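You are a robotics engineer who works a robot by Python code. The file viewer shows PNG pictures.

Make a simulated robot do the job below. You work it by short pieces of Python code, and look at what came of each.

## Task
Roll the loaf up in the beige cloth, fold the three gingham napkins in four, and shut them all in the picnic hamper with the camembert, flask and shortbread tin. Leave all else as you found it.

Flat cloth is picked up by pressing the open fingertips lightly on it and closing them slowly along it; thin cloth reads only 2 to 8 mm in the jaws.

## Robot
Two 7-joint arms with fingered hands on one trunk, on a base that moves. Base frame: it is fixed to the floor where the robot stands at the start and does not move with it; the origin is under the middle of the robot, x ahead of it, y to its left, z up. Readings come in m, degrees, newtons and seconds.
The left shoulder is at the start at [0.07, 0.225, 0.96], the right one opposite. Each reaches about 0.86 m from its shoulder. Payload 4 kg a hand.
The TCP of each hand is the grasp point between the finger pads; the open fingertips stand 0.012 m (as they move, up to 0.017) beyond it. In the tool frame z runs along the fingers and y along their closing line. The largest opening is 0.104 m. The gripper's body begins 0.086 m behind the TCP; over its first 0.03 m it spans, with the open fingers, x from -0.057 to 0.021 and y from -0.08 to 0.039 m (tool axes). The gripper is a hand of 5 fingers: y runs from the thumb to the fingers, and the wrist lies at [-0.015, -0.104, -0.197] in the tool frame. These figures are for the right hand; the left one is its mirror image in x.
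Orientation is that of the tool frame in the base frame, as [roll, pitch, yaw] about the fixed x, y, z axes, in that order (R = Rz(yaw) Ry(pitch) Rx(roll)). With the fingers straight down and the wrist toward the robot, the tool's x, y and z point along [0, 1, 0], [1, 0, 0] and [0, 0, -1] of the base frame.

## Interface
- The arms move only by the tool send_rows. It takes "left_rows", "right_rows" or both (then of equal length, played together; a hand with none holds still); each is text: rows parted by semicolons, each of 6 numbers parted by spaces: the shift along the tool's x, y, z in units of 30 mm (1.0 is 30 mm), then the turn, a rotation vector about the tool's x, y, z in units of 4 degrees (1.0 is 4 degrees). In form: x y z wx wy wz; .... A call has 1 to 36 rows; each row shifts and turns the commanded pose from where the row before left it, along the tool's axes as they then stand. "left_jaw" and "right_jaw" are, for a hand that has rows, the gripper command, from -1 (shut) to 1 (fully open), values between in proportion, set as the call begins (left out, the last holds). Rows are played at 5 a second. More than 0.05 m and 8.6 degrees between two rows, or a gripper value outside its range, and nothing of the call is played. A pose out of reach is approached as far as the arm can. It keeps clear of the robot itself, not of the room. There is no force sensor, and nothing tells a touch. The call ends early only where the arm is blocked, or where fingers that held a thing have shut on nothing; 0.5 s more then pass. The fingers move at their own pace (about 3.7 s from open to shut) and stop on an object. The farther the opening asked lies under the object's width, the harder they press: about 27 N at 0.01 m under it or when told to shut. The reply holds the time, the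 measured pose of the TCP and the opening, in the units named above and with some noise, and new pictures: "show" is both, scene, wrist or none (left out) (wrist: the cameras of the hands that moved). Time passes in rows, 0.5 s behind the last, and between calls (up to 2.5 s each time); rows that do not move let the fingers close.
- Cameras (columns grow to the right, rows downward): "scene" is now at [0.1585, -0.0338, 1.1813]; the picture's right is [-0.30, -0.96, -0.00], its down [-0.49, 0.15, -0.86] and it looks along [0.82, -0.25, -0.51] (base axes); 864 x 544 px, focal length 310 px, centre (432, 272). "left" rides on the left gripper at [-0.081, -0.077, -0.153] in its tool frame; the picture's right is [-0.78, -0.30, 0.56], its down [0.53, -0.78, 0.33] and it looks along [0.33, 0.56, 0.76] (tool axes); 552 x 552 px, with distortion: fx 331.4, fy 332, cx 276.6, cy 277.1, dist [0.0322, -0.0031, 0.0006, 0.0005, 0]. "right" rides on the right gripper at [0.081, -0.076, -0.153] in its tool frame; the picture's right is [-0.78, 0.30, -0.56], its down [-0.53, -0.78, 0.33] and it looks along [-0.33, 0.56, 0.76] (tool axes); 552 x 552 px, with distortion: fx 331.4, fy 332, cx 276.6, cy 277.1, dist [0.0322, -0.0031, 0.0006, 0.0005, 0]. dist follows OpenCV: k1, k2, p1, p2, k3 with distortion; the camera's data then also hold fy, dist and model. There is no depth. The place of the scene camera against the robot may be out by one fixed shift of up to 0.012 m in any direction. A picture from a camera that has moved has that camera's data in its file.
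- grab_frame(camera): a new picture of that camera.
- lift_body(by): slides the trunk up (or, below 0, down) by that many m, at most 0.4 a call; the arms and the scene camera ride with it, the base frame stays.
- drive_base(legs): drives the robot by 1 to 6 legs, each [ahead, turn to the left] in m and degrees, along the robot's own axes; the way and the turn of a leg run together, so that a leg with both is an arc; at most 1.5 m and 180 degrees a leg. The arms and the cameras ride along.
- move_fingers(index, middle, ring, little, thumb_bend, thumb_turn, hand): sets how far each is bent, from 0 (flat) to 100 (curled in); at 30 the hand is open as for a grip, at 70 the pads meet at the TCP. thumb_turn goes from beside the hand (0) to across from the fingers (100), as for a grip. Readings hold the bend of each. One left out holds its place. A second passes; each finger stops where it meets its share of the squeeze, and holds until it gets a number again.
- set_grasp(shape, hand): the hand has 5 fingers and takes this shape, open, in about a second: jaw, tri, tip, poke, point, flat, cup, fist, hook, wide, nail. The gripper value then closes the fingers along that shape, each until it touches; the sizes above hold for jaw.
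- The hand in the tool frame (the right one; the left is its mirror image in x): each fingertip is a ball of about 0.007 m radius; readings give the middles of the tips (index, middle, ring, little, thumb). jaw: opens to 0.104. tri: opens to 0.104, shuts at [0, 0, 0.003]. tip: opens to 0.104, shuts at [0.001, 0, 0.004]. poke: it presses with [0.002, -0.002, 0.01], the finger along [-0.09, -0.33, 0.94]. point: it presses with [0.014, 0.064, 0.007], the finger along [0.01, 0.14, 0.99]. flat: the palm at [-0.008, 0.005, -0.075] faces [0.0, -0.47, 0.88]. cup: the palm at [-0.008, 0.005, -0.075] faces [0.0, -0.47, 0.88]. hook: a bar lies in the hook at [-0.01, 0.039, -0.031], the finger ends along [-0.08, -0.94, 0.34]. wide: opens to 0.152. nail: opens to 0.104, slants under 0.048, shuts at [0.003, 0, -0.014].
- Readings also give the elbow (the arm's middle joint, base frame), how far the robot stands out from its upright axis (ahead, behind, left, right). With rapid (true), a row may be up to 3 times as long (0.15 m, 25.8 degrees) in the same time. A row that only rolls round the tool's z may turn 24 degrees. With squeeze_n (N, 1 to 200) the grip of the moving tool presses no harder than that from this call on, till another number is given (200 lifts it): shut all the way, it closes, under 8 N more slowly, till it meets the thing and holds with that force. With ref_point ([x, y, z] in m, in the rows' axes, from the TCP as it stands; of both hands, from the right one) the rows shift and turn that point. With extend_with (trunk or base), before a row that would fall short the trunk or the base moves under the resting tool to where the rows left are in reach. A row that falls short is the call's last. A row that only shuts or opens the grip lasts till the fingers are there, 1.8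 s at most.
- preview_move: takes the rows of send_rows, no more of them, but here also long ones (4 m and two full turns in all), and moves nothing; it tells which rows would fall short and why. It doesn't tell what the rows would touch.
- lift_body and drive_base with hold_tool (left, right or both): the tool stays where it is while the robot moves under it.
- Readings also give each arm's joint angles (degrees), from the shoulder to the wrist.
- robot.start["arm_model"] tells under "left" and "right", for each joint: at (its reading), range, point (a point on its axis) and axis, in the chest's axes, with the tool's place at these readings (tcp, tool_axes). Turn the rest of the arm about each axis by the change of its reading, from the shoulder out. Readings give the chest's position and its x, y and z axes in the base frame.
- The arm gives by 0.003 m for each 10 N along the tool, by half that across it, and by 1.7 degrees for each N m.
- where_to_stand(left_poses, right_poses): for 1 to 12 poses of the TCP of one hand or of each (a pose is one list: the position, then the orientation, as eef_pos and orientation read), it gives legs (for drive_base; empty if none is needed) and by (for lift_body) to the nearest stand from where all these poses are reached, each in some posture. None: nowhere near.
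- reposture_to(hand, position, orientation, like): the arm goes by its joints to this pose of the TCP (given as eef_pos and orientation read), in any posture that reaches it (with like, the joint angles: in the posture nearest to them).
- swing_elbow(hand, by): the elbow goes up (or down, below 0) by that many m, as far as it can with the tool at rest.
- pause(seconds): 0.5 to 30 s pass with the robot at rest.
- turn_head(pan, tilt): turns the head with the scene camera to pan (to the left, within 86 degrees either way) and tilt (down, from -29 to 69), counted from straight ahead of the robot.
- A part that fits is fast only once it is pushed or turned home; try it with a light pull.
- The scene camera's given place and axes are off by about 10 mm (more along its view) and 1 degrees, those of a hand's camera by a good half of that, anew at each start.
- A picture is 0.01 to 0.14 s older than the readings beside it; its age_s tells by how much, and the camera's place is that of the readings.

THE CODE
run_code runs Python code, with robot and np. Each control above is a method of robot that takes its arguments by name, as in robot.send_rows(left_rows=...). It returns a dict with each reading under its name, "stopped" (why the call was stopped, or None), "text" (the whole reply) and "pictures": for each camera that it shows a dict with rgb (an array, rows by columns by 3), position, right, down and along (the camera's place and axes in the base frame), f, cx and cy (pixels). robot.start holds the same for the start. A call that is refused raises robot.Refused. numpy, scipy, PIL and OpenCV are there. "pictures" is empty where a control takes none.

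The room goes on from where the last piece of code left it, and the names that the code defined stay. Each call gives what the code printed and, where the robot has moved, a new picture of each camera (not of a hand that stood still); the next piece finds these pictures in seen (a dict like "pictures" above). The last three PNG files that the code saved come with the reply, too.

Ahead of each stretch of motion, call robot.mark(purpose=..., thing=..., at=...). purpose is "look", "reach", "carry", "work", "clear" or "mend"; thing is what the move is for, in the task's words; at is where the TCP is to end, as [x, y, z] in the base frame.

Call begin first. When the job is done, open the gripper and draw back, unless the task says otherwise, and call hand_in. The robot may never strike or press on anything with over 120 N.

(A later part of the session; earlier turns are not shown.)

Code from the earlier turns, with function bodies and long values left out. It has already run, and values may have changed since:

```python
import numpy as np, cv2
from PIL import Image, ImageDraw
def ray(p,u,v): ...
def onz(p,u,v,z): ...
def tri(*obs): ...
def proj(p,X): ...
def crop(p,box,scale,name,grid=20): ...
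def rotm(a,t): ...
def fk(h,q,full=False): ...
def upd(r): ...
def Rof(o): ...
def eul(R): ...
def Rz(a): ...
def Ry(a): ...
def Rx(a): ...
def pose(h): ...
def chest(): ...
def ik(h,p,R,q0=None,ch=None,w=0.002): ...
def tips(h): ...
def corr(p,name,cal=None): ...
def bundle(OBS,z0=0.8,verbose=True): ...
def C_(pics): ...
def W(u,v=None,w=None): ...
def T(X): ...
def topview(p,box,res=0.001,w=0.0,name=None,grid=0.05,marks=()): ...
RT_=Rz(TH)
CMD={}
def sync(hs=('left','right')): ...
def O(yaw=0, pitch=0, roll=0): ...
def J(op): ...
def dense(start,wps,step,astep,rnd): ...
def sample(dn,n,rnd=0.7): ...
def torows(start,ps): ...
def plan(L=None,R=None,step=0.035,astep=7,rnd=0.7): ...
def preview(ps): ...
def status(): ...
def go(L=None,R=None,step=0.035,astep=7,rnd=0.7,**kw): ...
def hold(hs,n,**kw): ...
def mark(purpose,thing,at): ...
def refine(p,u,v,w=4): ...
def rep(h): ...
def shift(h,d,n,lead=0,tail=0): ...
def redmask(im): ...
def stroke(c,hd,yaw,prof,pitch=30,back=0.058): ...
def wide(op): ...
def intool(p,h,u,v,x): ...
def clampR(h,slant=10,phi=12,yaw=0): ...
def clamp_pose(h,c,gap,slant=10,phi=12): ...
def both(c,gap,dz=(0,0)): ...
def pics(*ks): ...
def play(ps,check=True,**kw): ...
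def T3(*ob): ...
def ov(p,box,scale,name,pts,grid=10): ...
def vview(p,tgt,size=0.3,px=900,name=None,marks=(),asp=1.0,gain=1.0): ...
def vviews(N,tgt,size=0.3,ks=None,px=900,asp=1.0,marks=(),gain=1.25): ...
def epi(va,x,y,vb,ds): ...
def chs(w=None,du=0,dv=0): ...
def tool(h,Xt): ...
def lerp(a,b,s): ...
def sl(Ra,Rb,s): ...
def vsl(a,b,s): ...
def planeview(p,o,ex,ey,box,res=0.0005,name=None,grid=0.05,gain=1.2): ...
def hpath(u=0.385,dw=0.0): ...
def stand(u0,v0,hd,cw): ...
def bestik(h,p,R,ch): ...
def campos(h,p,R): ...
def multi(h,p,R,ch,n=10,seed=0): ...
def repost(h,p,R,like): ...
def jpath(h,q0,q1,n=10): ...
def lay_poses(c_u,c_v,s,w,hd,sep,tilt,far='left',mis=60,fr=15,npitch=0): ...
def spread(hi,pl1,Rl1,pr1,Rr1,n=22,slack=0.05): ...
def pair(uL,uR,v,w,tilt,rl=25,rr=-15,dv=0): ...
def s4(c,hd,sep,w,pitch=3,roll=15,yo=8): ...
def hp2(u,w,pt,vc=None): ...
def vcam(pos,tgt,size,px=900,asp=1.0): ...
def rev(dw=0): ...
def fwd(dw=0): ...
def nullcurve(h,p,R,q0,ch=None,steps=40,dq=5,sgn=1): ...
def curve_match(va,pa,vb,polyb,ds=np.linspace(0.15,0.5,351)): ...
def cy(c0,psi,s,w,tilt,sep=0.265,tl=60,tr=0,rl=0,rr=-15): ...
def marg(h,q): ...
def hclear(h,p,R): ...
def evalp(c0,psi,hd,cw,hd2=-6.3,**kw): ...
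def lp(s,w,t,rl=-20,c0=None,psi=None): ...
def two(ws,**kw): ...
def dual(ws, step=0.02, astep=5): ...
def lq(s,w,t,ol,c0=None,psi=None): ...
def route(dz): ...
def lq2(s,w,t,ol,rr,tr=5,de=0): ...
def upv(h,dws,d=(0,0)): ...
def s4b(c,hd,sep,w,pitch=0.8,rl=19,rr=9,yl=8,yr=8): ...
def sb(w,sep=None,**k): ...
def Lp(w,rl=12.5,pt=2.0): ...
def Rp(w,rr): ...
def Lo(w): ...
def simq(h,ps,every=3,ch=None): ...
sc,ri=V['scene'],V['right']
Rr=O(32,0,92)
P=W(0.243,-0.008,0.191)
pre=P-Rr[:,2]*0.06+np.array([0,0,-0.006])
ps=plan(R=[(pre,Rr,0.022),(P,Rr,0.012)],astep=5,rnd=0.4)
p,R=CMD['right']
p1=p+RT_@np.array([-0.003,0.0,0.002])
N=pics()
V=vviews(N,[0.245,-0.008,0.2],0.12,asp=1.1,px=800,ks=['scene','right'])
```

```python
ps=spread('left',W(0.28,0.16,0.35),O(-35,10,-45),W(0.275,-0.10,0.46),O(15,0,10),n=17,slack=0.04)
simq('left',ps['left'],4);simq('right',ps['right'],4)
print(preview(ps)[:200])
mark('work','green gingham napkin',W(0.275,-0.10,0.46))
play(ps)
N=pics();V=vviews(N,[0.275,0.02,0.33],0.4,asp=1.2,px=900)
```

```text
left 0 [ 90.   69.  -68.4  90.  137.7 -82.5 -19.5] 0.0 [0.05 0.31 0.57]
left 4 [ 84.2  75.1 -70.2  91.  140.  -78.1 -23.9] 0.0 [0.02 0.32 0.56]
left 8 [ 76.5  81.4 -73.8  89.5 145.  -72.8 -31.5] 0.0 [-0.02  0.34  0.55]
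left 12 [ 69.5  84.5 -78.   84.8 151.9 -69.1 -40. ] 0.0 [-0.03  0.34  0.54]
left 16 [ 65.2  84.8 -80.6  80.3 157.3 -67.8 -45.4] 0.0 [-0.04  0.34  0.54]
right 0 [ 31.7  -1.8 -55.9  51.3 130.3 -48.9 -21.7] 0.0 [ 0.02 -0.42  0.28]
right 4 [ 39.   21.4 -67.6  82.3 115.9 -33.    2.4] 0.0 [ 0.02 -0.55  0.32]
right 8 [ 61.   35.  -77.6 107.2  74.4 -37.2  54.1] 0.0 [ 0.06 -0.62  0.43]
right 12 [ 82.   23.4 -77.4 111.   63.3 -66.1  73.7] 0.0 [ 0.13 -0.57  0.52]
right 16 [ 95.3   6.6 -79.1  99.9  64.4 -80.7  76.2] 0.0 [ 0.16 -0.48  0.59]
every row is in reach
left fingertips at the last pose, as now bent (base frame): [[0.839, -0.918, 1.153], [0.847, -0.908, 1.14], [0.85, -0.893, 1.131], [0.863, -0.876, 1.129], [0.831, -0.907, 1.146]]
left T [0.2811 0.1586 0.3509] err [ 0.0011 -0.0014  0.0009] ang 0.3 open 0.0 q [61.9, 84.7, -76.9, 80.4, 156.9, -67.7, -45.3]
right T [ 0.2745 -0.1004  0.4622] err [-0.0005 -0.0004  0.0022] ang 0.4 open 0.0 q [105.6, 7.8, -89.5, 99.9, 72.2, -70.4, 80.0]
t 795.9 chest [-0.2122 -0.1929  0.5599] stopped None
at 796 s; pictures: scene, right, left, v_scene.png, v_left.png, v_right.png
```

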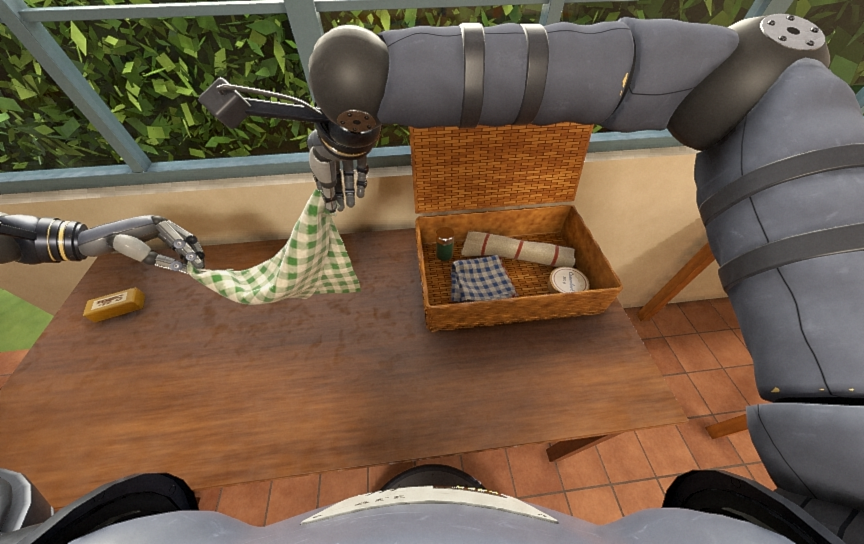

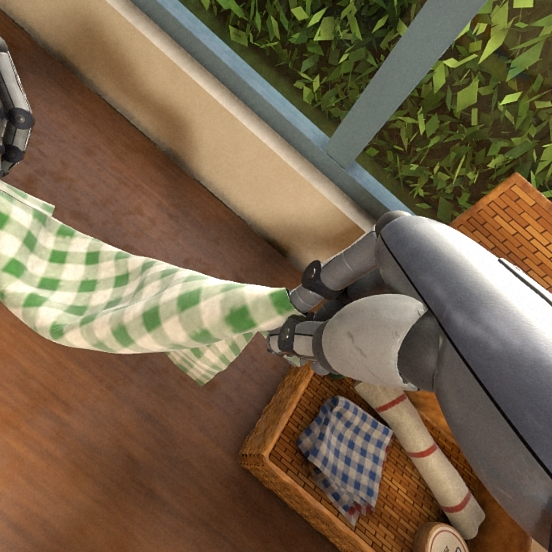

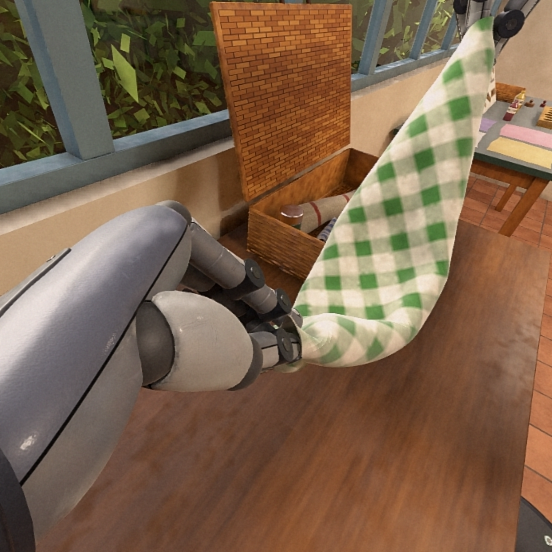

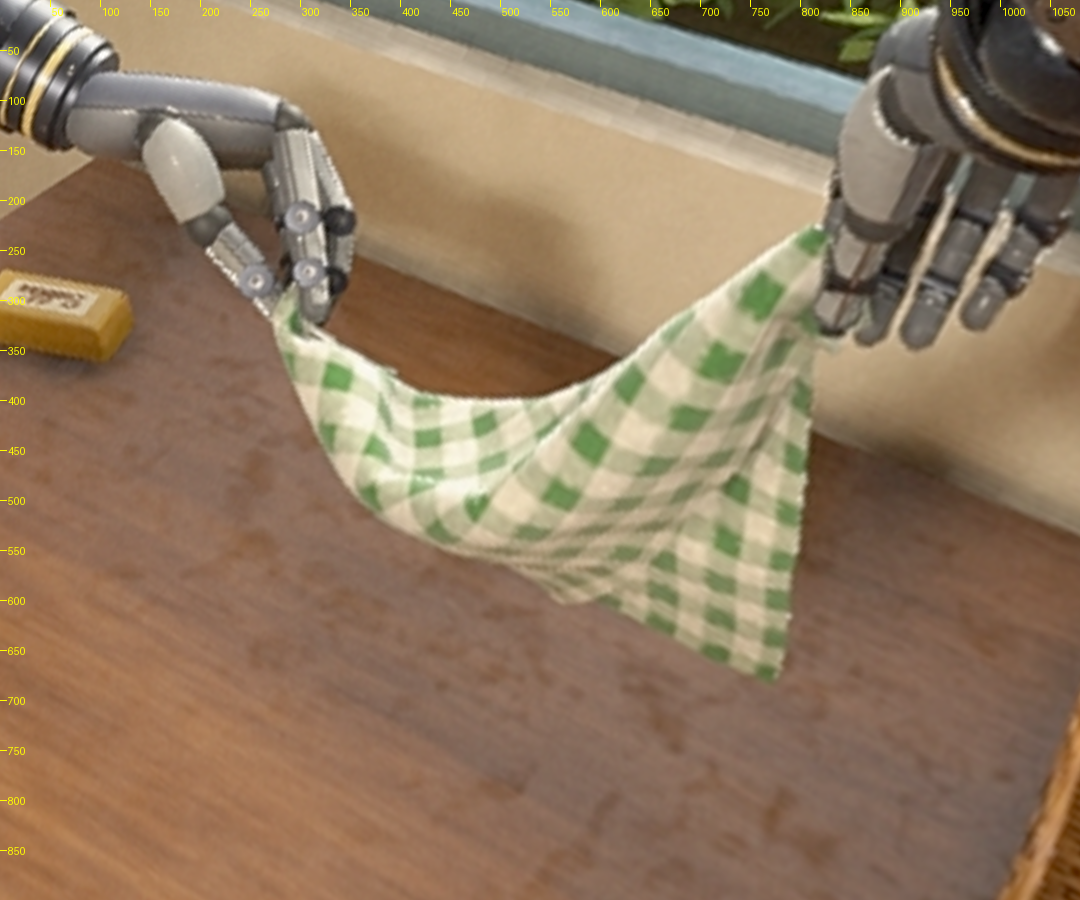

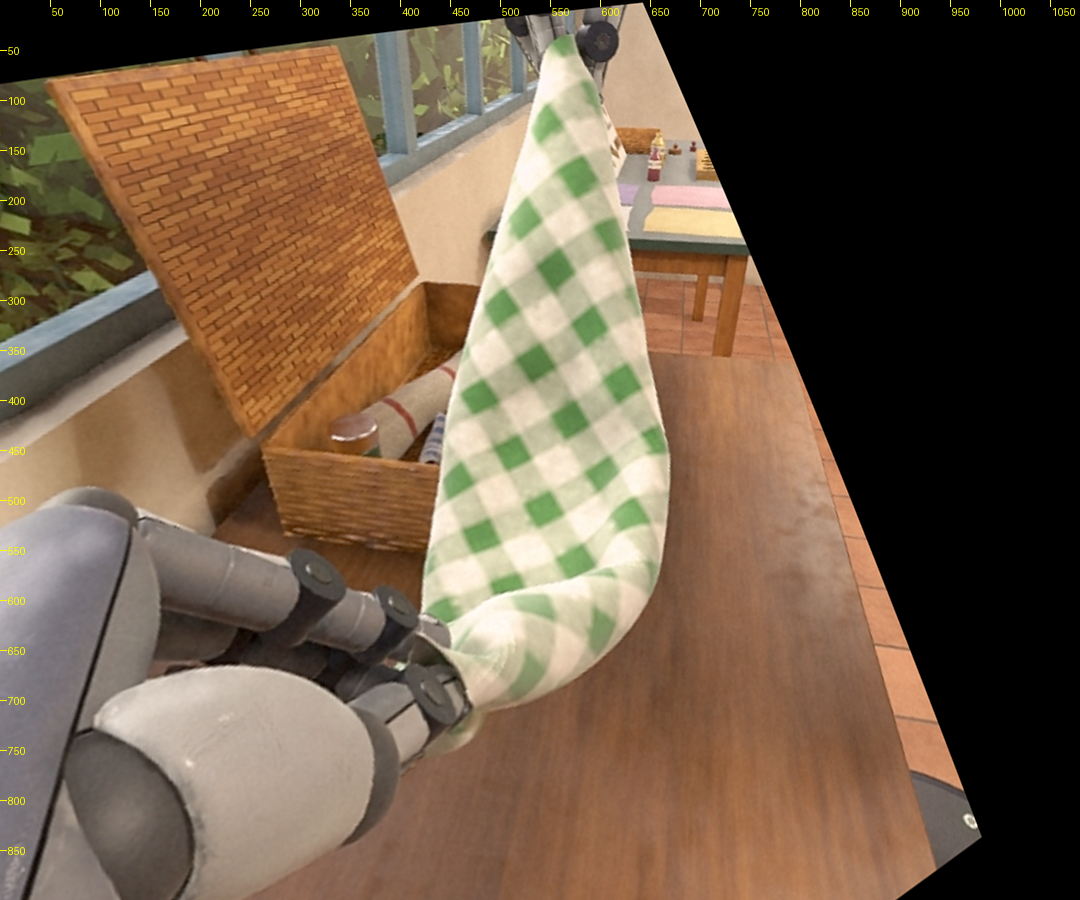

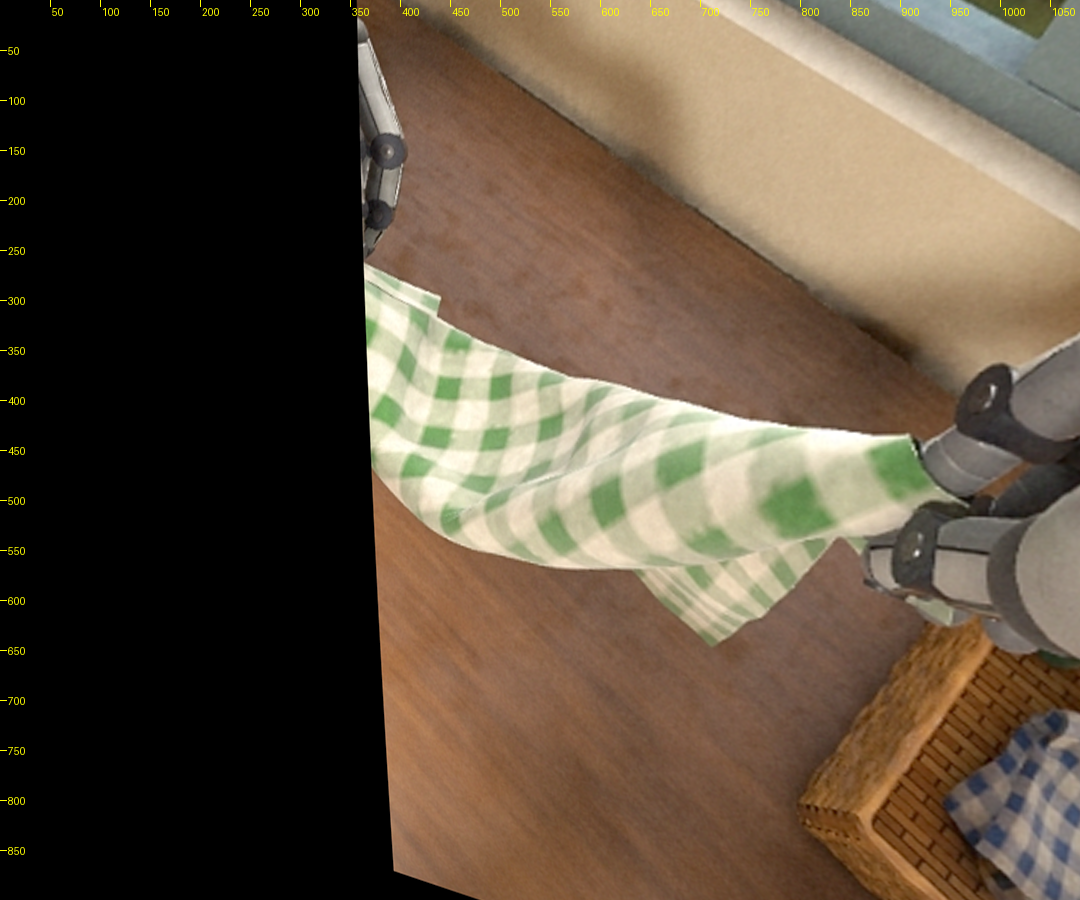

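```python
N=pics();status()
for k in N: Image.fromarray(N[k]['rgb']).resize((N[k]['rgb'].shape[1]*3//2,N[k]['rgb'].shape[0]*3//2),Image.BICUBIC).save('f_%s.png'%k)
```

```text
left T [0.2811 0.1586 0.3509] err [ 0.0011 -0.0014  0.0009] ang 0.3 open 0.0 q [61.9, 84.7, -76.9, 80.4, 156.9, -67.7, -45.3]
right T [ 0.2745 -0.1004  0.4622] err [-0.0005 -0.0004  0.0022] ang 0.4 open 0.0 q [105.6, 7.8, -89.5, 99.9, 72.2, -70.4, 80.0]
t 795.9 chest [-0.2122 -0.1929  0.5599] stopped None
at 797 s; pictures: f_scene.png, f_left.png, f_right.png
```

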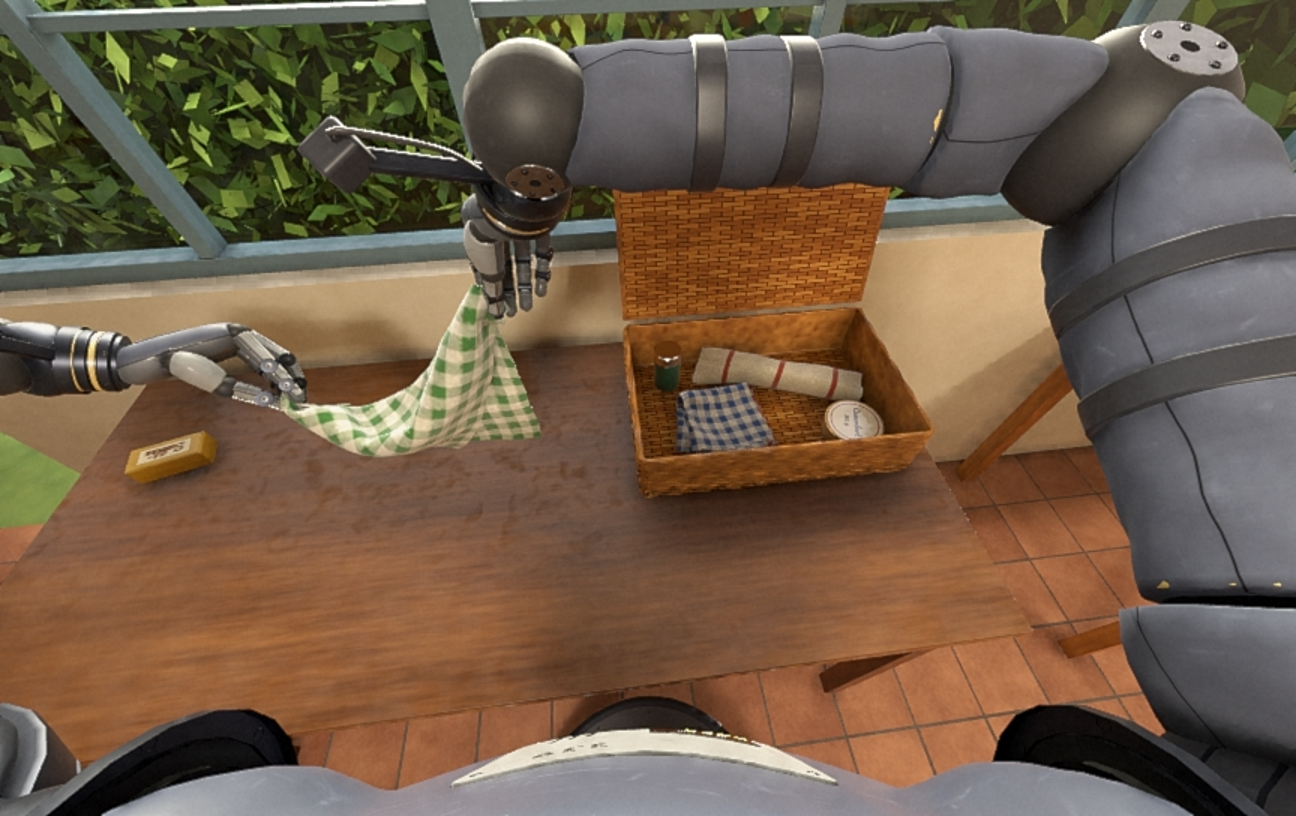

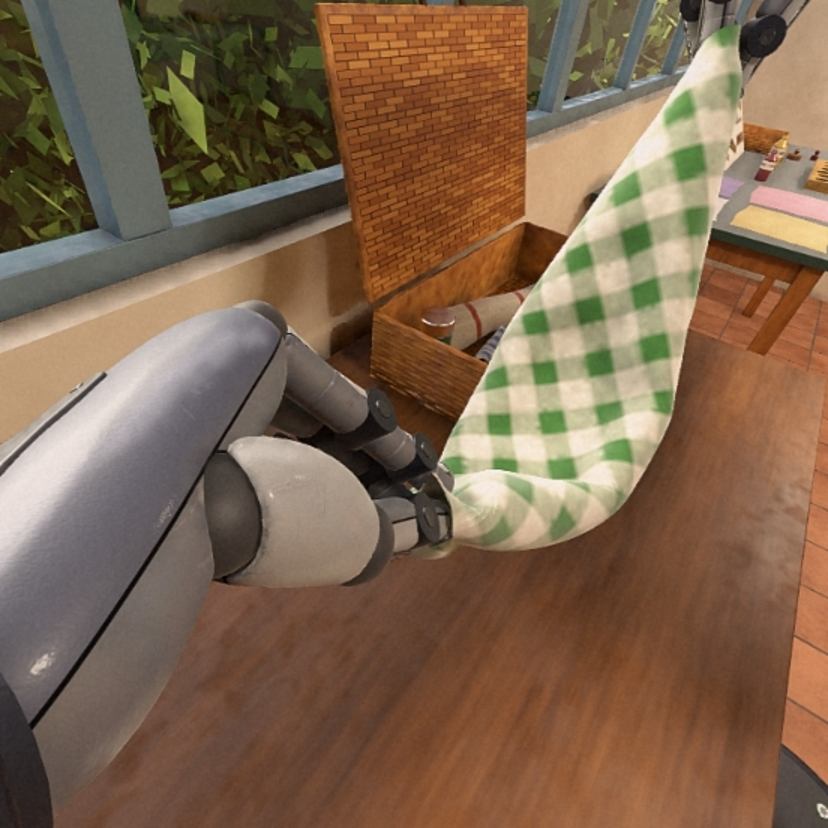

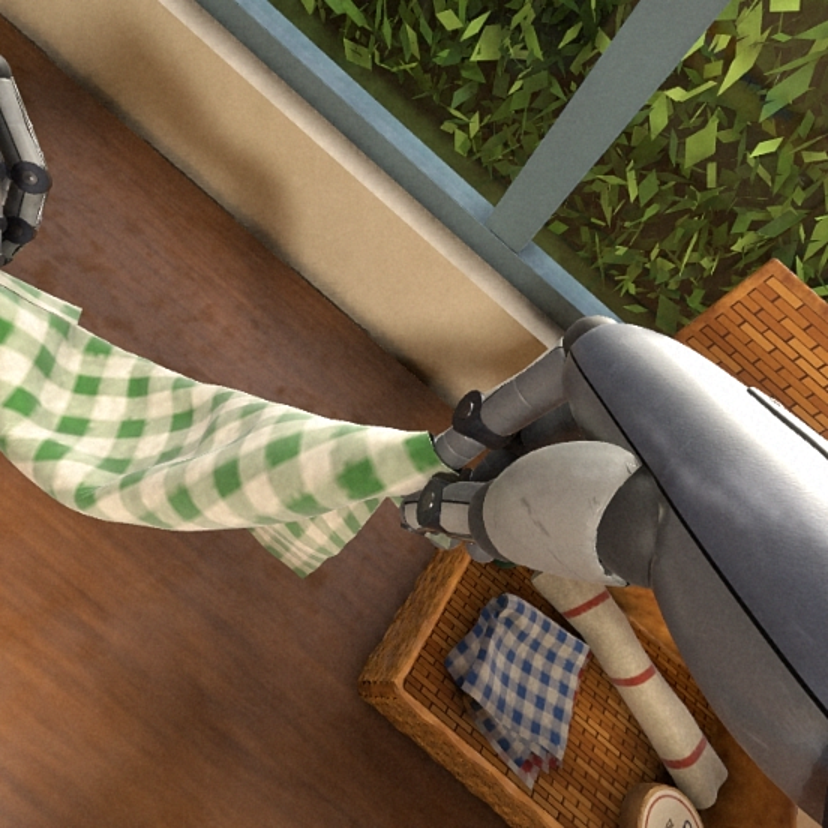

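```python
mark('clear','green napkin',W(0.27,0.18,0.34))
pl,Rl=CMD['left'];pr,Rr=CMD['right']
ps={'left':[(pl,Rl)]*3+[(lerp(pl,W(0.27,0.18,0.34),s),Rl) for s in (0.1,0.3,0.6,0.85,1,1)],
    'right':[(lerp(pr,W(0.28,-0.09,0.458),s),Rr) for s in np.linspace(0.1,1,9)]}
r=play(ps,jl=0.05)
N=pics()
for k in N: Image.fromarray(N[k]['rgb']).resize((N[k]['rgb'].shape[1]*3//2,N[k]['rgb'].shape[0]*3//2),Image.BICUBIC).save('f_%s.png'%k)
```

```text
left T [0.2709 0.1795 0.3407] err [ 0.0009 -0.0005  0.0007] ang 0.3 open 0.049 q [60.0, 85.7, -77.4, 78.0, 158.7, -70.1, -49.0]
right T [ 0.2782 -0.0904  0.4593] err [-0.0018 -0.0004  0.0013] ang 0.5 open 0.0 q [105.1, 6.1, -89.6, 98.0, 71.8, -70.2, 79.8]
t 799.8 chest [-0.212  -0.1922  0.5598] stopped None
at 800 s; pictures: scene, right, left, f_scene.png, f_left.png, f_right.png
```

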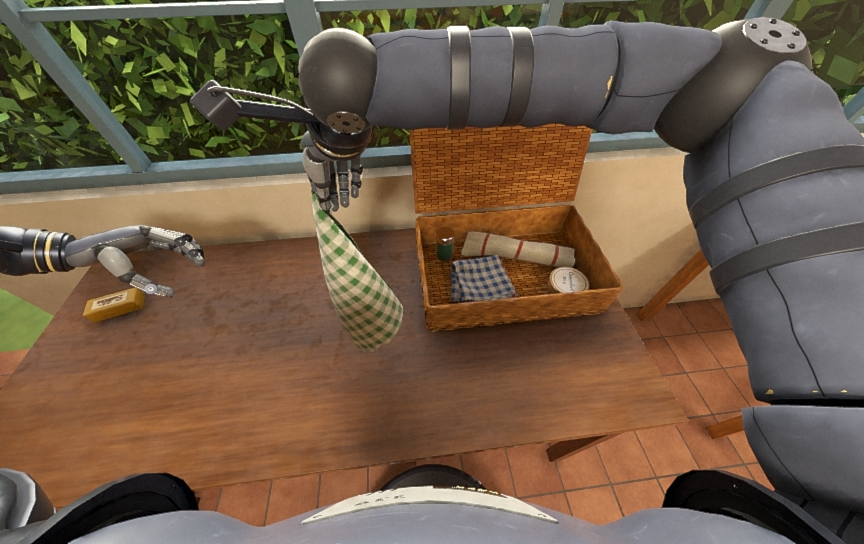

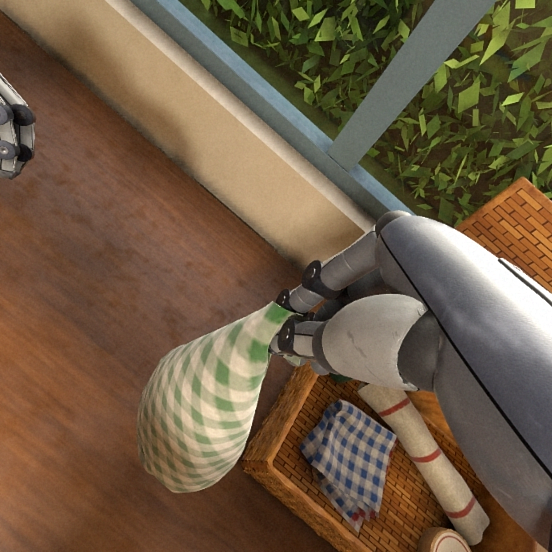

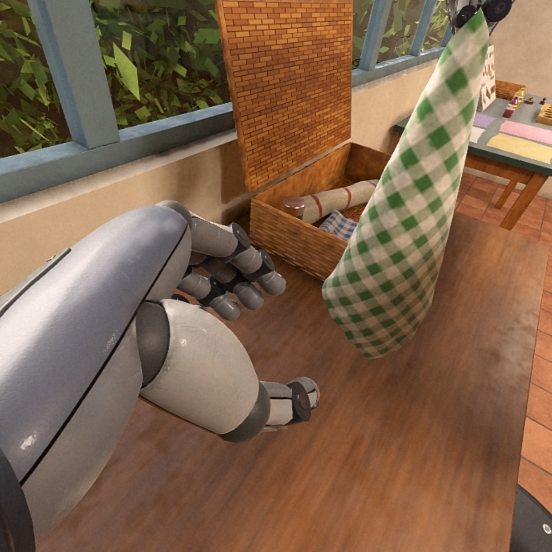

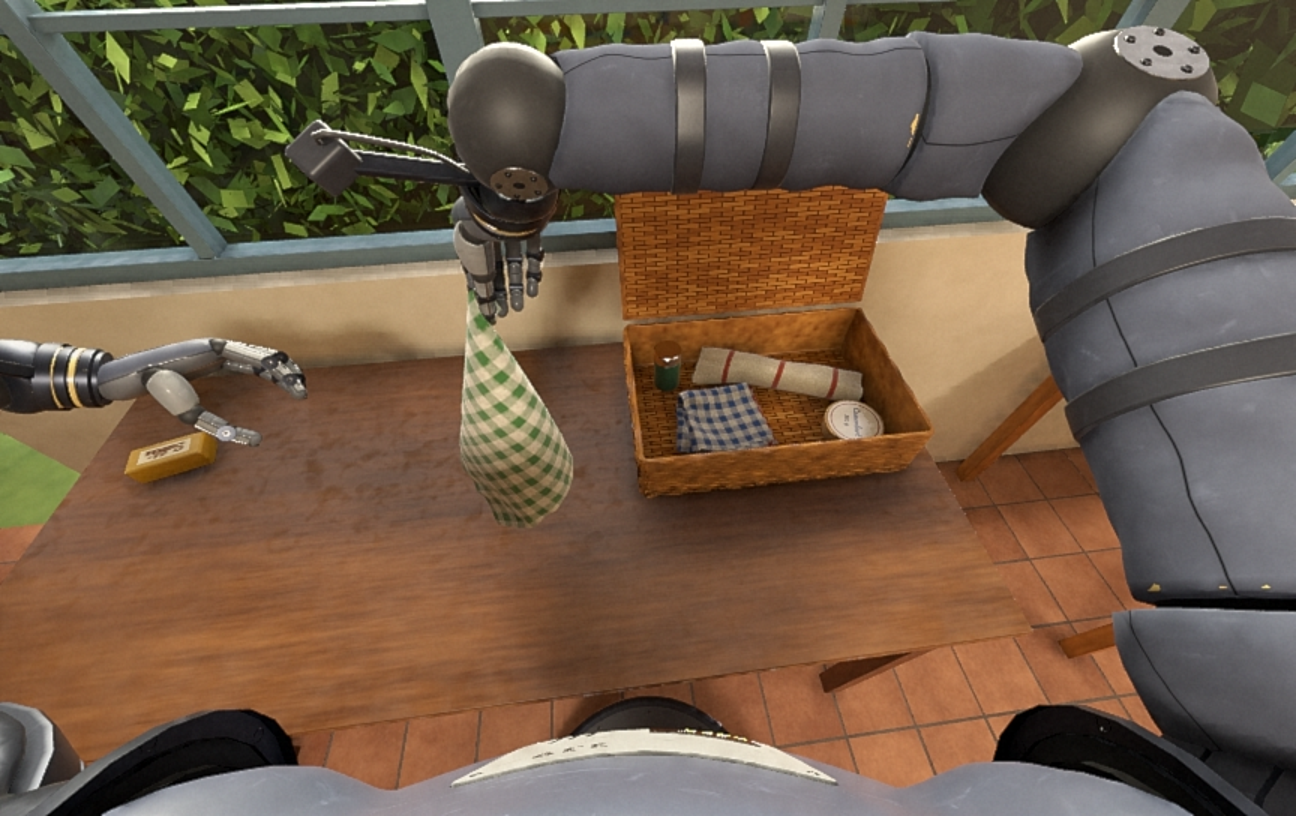

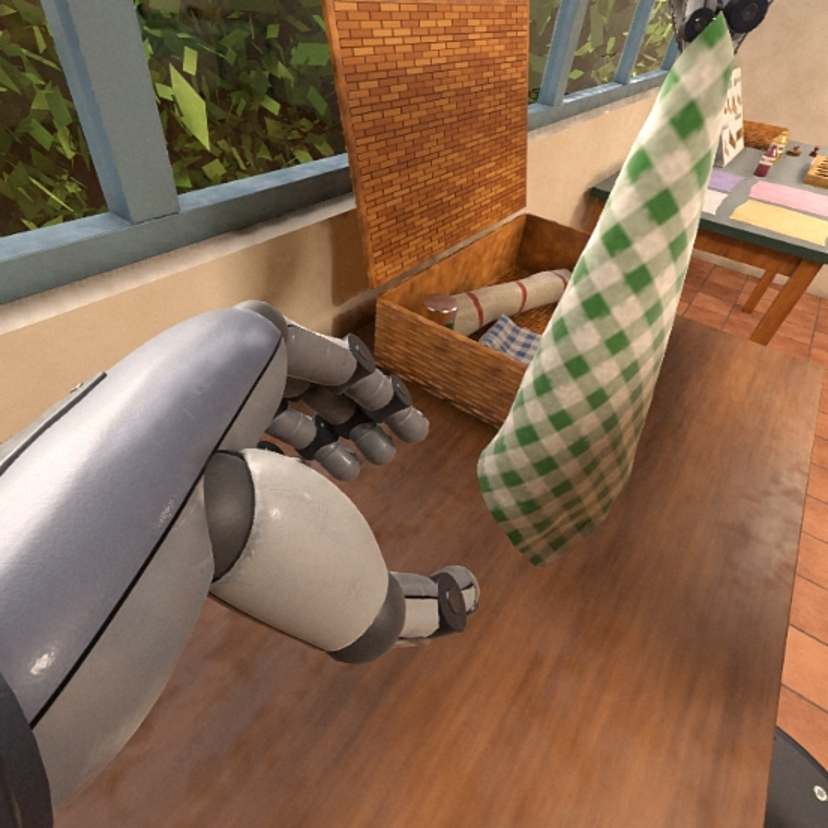

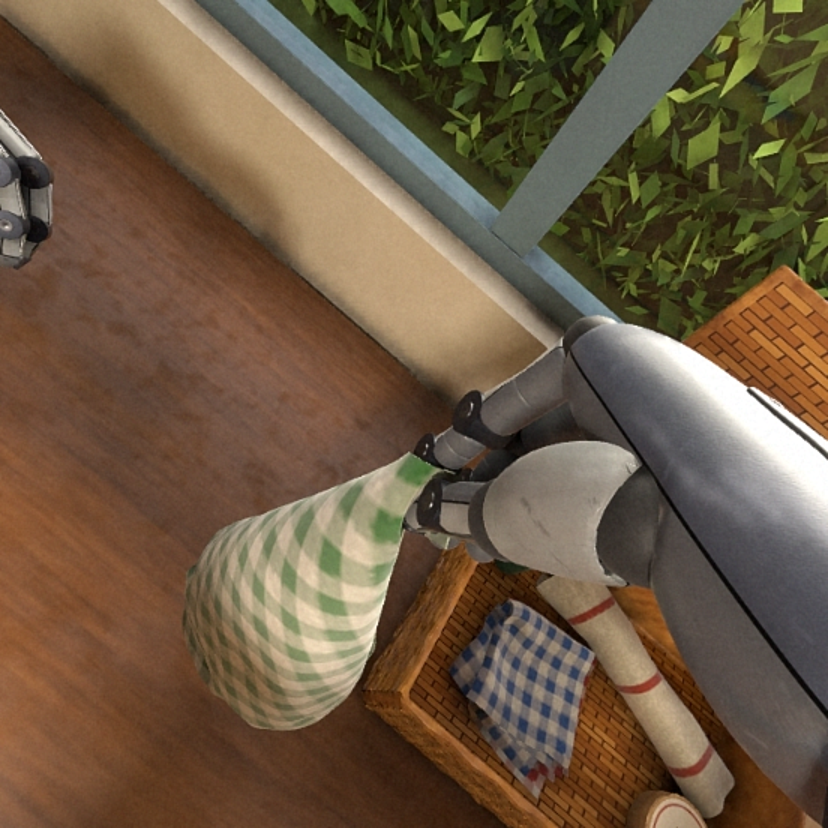

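```python
N=pics();status()
V=vviews(N,(0.28,-0.09,0.22),0.5,px=900,asp=0.8)
```

```text
left T [0.2709 0.1795 0.3407] err [ 0.0009 -0.0005  0.0007] ang 0.3 open 0.049 q [60.0, 85.7, -77.4, 78.0, 158.7, -70.1, -49.0]
right T [ 0.2782 -0.0904  0.4593] err [-0.0018 -0.0004  0.0013] ang 0.5 open 0.0 q [105.1, 6.1, -89.6, 98.0, 71.8, -70.2, 79.8]
t 799.8 chest [-0.212  -0.1922  0.5598] stopped None
at 803 s; pictures: v_scene.png, v_left.png, v_right.png
```

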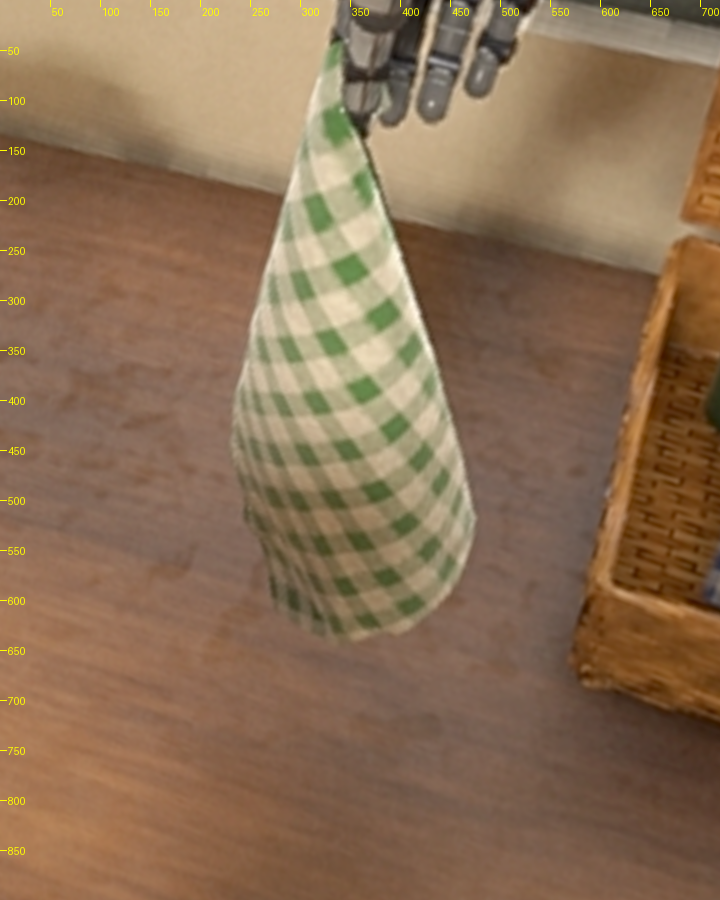

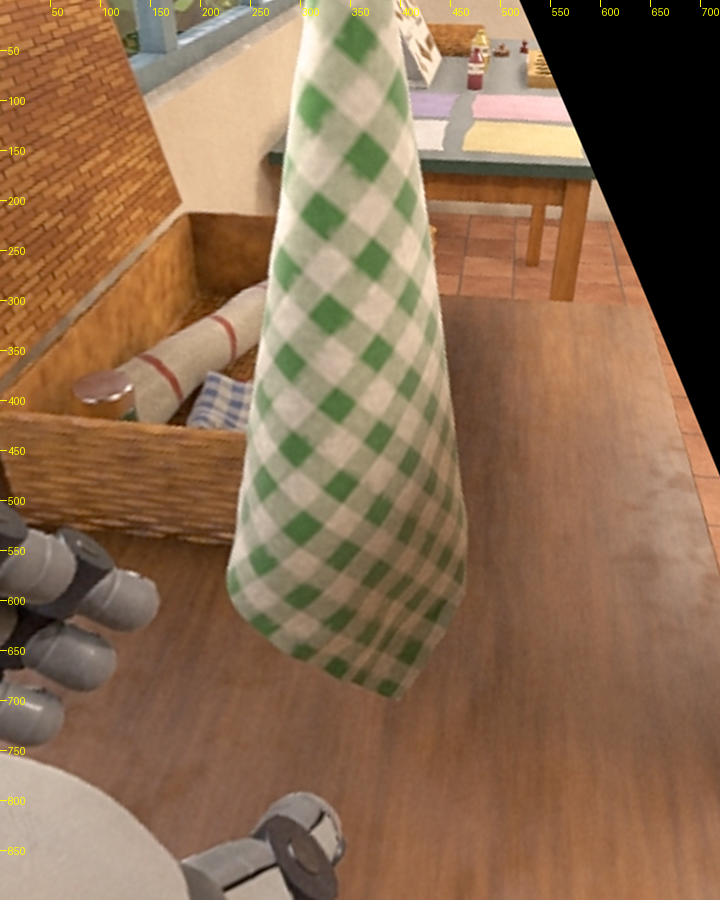

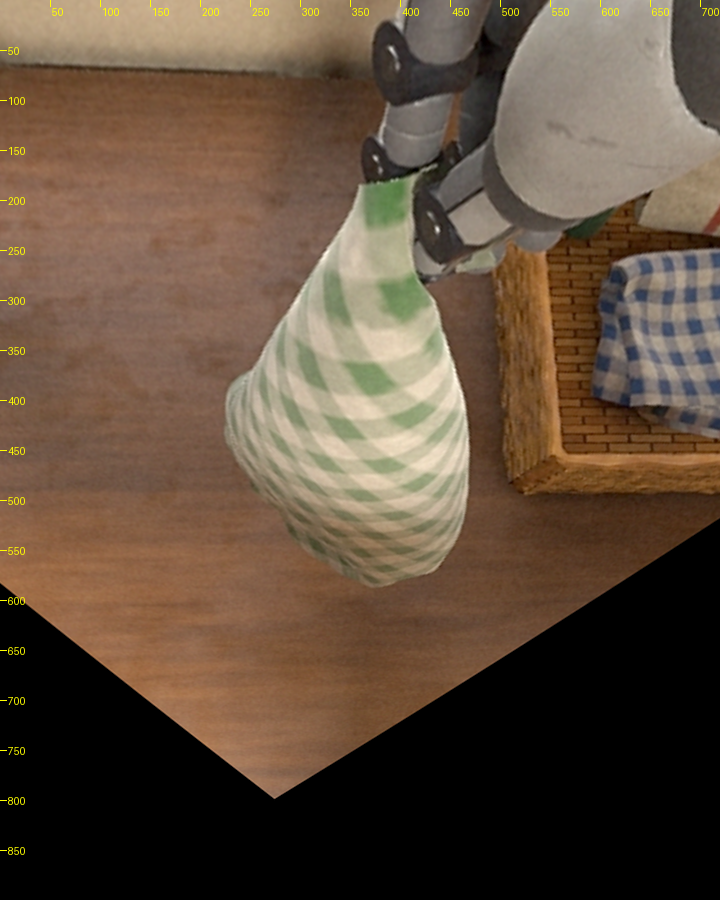

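```python
for yaw,roll,pos in [(90,0,(0.25,-0.08,0.455)),(120,0,(0.24,-0.08,0.455)),(135,0,(0.22,-0.08,0.455)),(120,-10,(0.24,-0.08,0.455))]:
    ps=plan(R=[(W(pos),O(yaw,0,roll))],astep=7)
    print(yaw,roll,len(ps['right']),preview(ps)[:200])
    simq('right',ps['right'],every=6)
```

```text
90 0 13 every row is in reach
right fingertips at the last pose, as now bent (base frame): [[0.82, -1.141, 1.251], [0.84, -1.15, 1.254], [0.856, -1.146, 1.257], [0.871, -1.143, 1.269], [0.827, -1.149, 1.254]]
right 0 [105.    6.  -89.7  97.7  71.7 -69.8  78.7] 0.0 [ 0.15 -0.47  0.65]
right 6 [ 98.9   9.2 -84.6  94.1  86.4 -59.1  28. ] 0.0 [ 0.15 -0.49  0.61]
right 12 [ 93.3   4.8 -77.7  84.  102.7 -67.3 -17.6] 0.0 [ 0.16 -0.47  0.58]
120 0 18 every row is in reach
right fingertips at the last pose, as now bent (base frame): [[0.807, -1.147, 1.251], [0.829, -1.145, 1.254], [0.841, -1.134, 1.257], [0.853, -1.123, 1.269], [0.817, -1.151, 1.25
right 0 [105.    6.  -89.7  97.7  71.7 -69.8  78.7] 0.0 [ 0.15 -0.47  0.64]
right 6 [ 98.2  10.1 -84.2  94.4  86.4 -58.5  29.4] 0.0 [ 0.15 -0.5   0.61]
right 12 [ 91.1   4.6 -75.5  81.3 106.1 -69.6 -23.7] 0.0 [ 0.16 -0.47  0.57]
right 17 [ 90.1  -2.7 -72.5  69.9 113.5 -83.8 -51.9] 0.0 [ 0.16 -0.43  0.57]
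135 0 20 every row is in reach
right fingertips at the last pose, as now bent (base frame): [[0.787, -1.152, 1.251], [0.808, -1.144, 1.254], [0.816, -1.131, 1.257], [0.825, -1.117, 1.269], [0.798, -1.153, 1.25
right 0 [105.    6.  -89.7  97.7  71.7 -69.8  78.7] 0.0 [ 0.15 -0.47  0.64]
right 6 [ 98.1  10.6 -84.1  95.3  86.8 -58.1  29.3] 0.0 [ 0.15 -0.5   0.61]
right 12 [ 90.5   5.3 -75.   82.9 107.  -69.7 -23.8] 0.0 [ 0.16 -0.47  0.57]
right 18 [ 89.7  -5.8 -71.5  67.2 116.4 -91.2 -62.8] 0.0 [ 0.16 -0.41  0.56]
right 19 [ 89.8  -6.2 -71.4  66.7 116.6 -91.8 -63.8] 0.0 [ 0.16 -0.4   0.56]
120 -10 18 every row is in reach
right fingertips at the last pose, as now bent (base frame): [[0.808, -1.146, 1.249], [0.829, -1.145, 1.256], [0.84, -1.134, 1.261], [0.85, -1.125, 1.276], [0.818, -1.151, 1.253]
right 0 [105.    6.  -89.8  97.7  71.6 -69.8  78.8] 0.0 [ 0.15 -0.47  0.65]
right 6 [100.1  10.7 -86.4  97.6  82.  -56.3  32.9] 0.0 [ 0.15 -0.5   0.62]
right 12 [ 93.    8.1 -78.4  88.9 101.7 -62.  -21.9] 0.0 [ 0.16 -0.49  0.58]
right 17 [ 90.8   2.9 -74.5  80.8 110.2 -74.1 -52. ] 0.0 [ 0.16 -0.46  0.57]
at 807 s; pictures: scene
```

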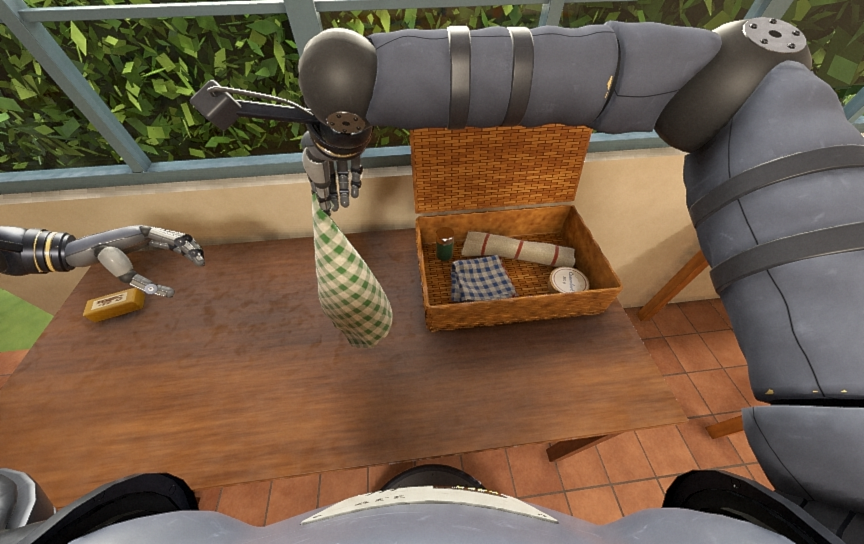

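```python
mark('reach','green napkin',W(0.25,0.12,0.24))
repost('left',W(0.25,0.12,0.24),O(-10,0,-75),[-6.6,34.1,28.5,85.9,110.3,-82.9,-1.4])
mark('work','green napkin',W(0.25,-0.08,0.455))
r=go(R=[(W(0.25,-0.08,0.455),O(115,0,0))],astep=7)
```

```text
left cmd w 0.2397 meas [0.2505 0.1206 0.2397] tips w [0.2443 0.2278 0.213  0.2016 0.2387] tips y [ 0.0318  0.0315  0.0321  0.0341 -0.0333] open 0.0487 ang 0.0
left T [0.2501 0.1198 0.2401] err [-0.0004 -0.0008  0.0004] ang 0.2 open 0.0487 q [-5.2, 32.5, 27.0, 81.1, 108.9, -83.8, -6.1]
right T [ 0.2484 -0.0803  0.4566] err [-0.0016 -0.0003  0.0016] ang 0.5 open 0.0 q [91.3, -1.6, -73.9, 70.3, 113.8, -80.8, -48.7]
t 814.7 chest [-0.2121 -0.1924  0.5589] stopped None
at 815 s; pictures: scene, right, left
```

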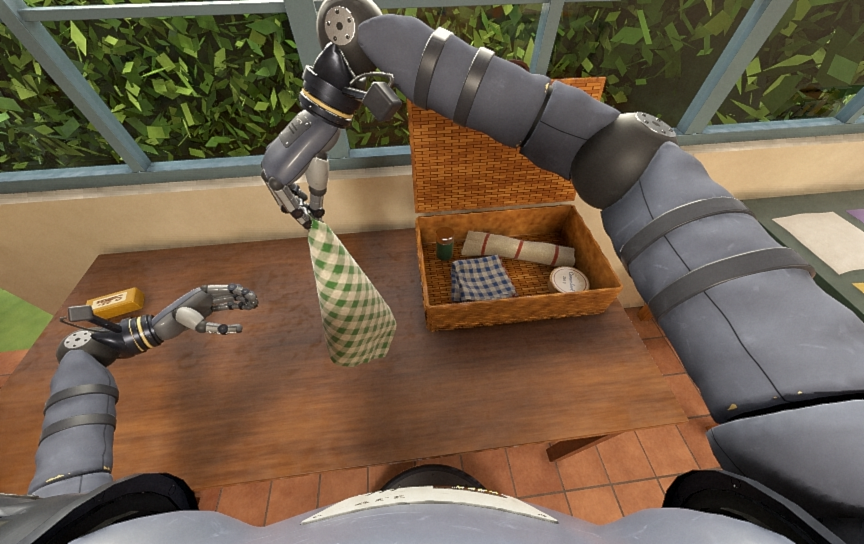

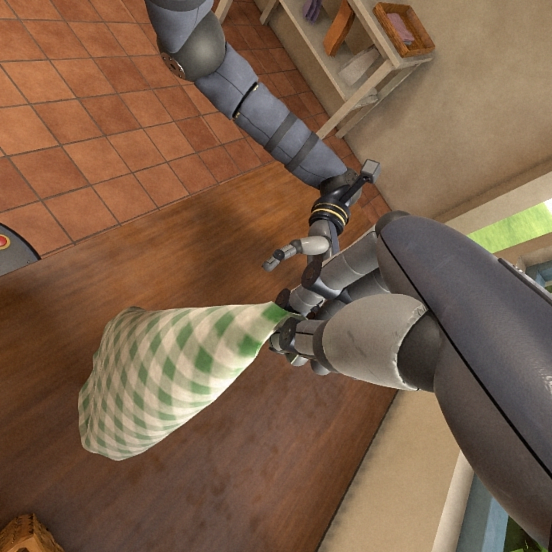

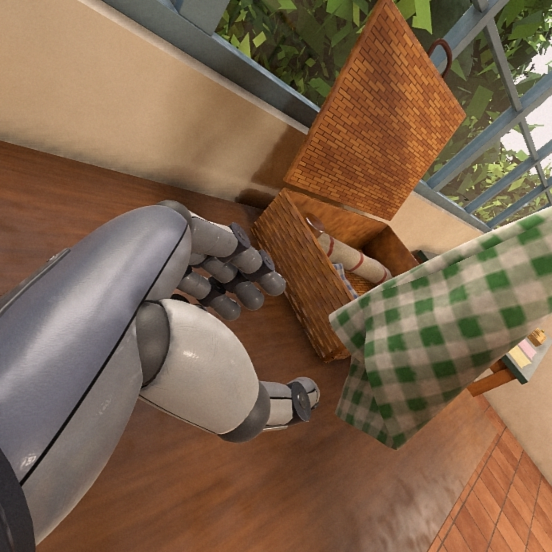

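```python
N=pics();status()
V=vviews(N,(0.25,-0.08,0.22),0.5,px=900,asp=0.8)
```

```text
left T [0.2501 0.1198 0.2401] err [-0.0004 -0.0008  0.0004] ang 0.2 open 0.0487 q [-5.2, 32.5, 27.0, 81.1, 108.9, -83.8, -6.1]
right T [ 0.2484 -0.0803  0.4566] err [-0.0016 -0.0003  0.0016] ang 0.5 open 0.0 q [91.3, -1.6, -73.9, 70.3, 113.8, -80.8, -48.7]
t 814.7 chest [-0.2121 -0.1924  0.5589] stopped None
at 817 s; pictures: v_scene.png, v_left.png, v_right.png
```

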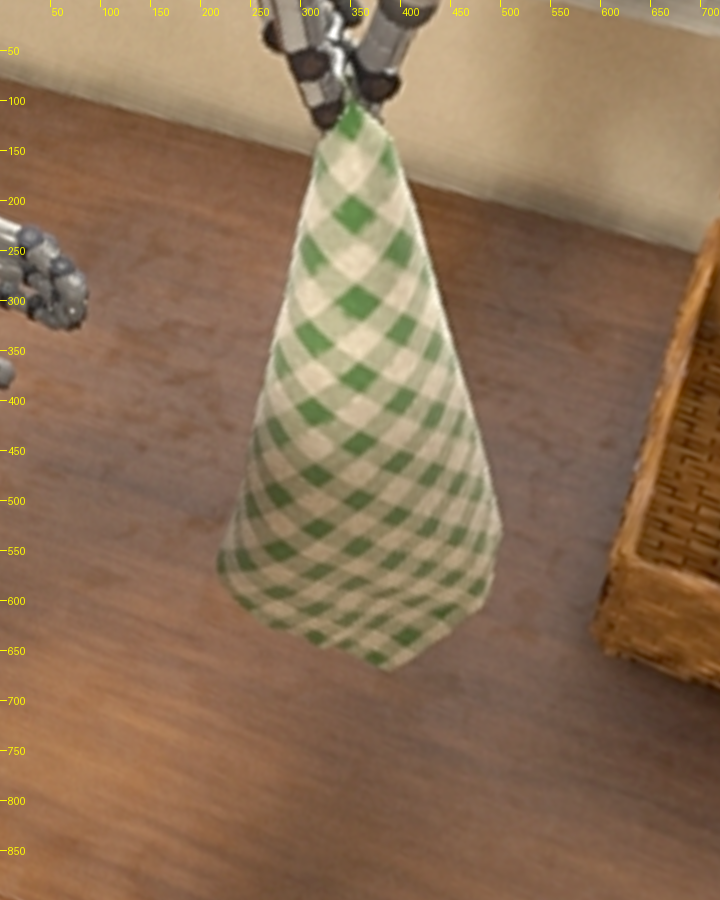

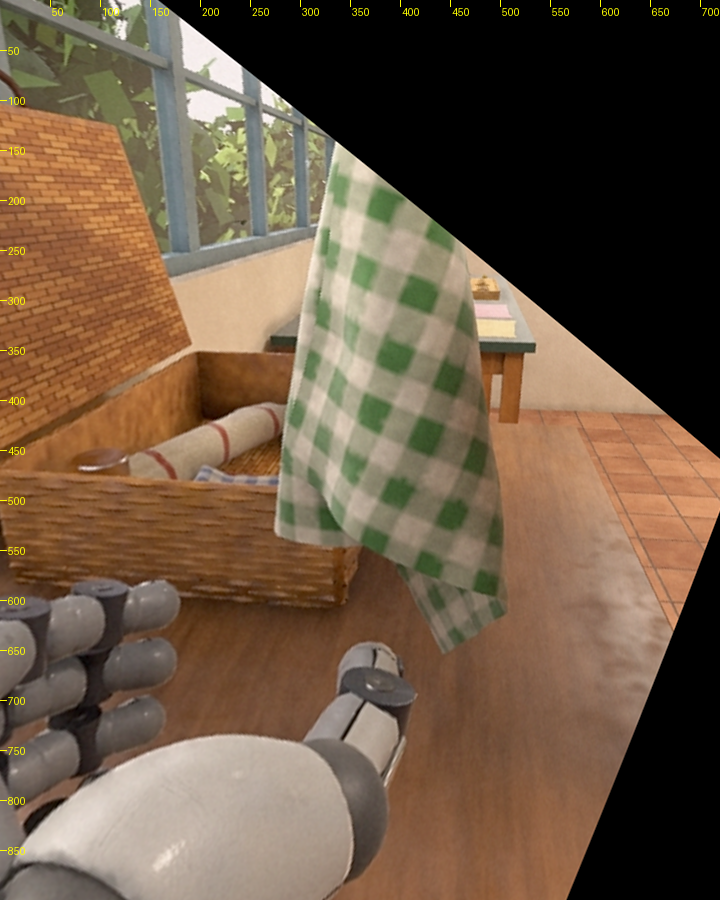

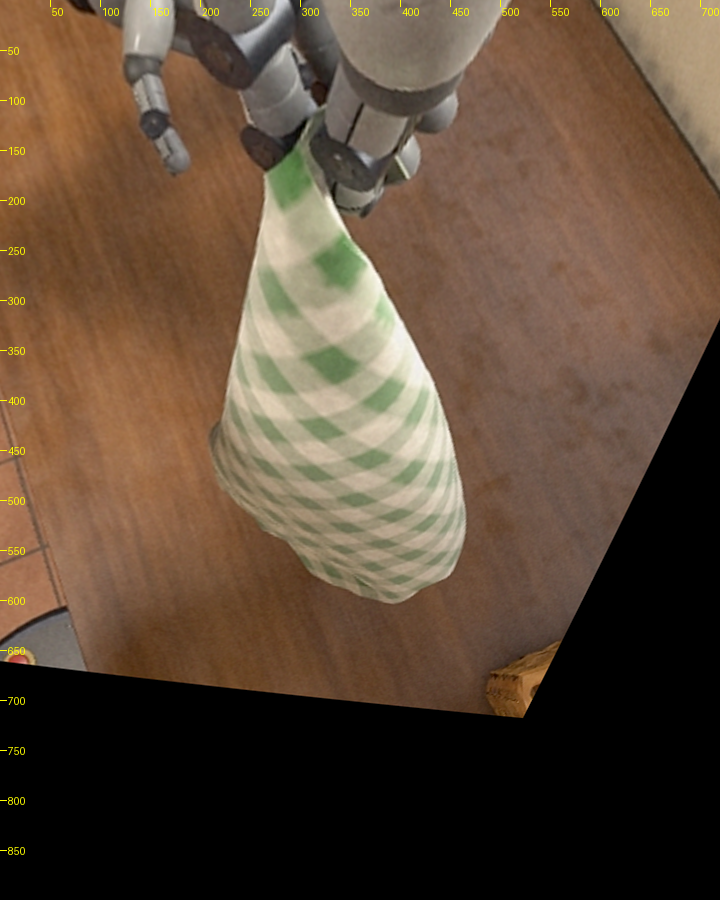

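```python
N=pics();
V=vviews(N,(0.26,-0.08,0.22),0.3,ks=['left'],px=1000,asp=0.8,gain=1.5)
print(T(N['left']['position']))
Image.fromarray(N['left']['rgb'][180:480,300:552]).resize((252*4,300*4),Image.LANCZOS).save('z.png')
```

```text
[0.1998 0.2555 0.3539]
at 817 s; pictures: v_left.png, z.png
```

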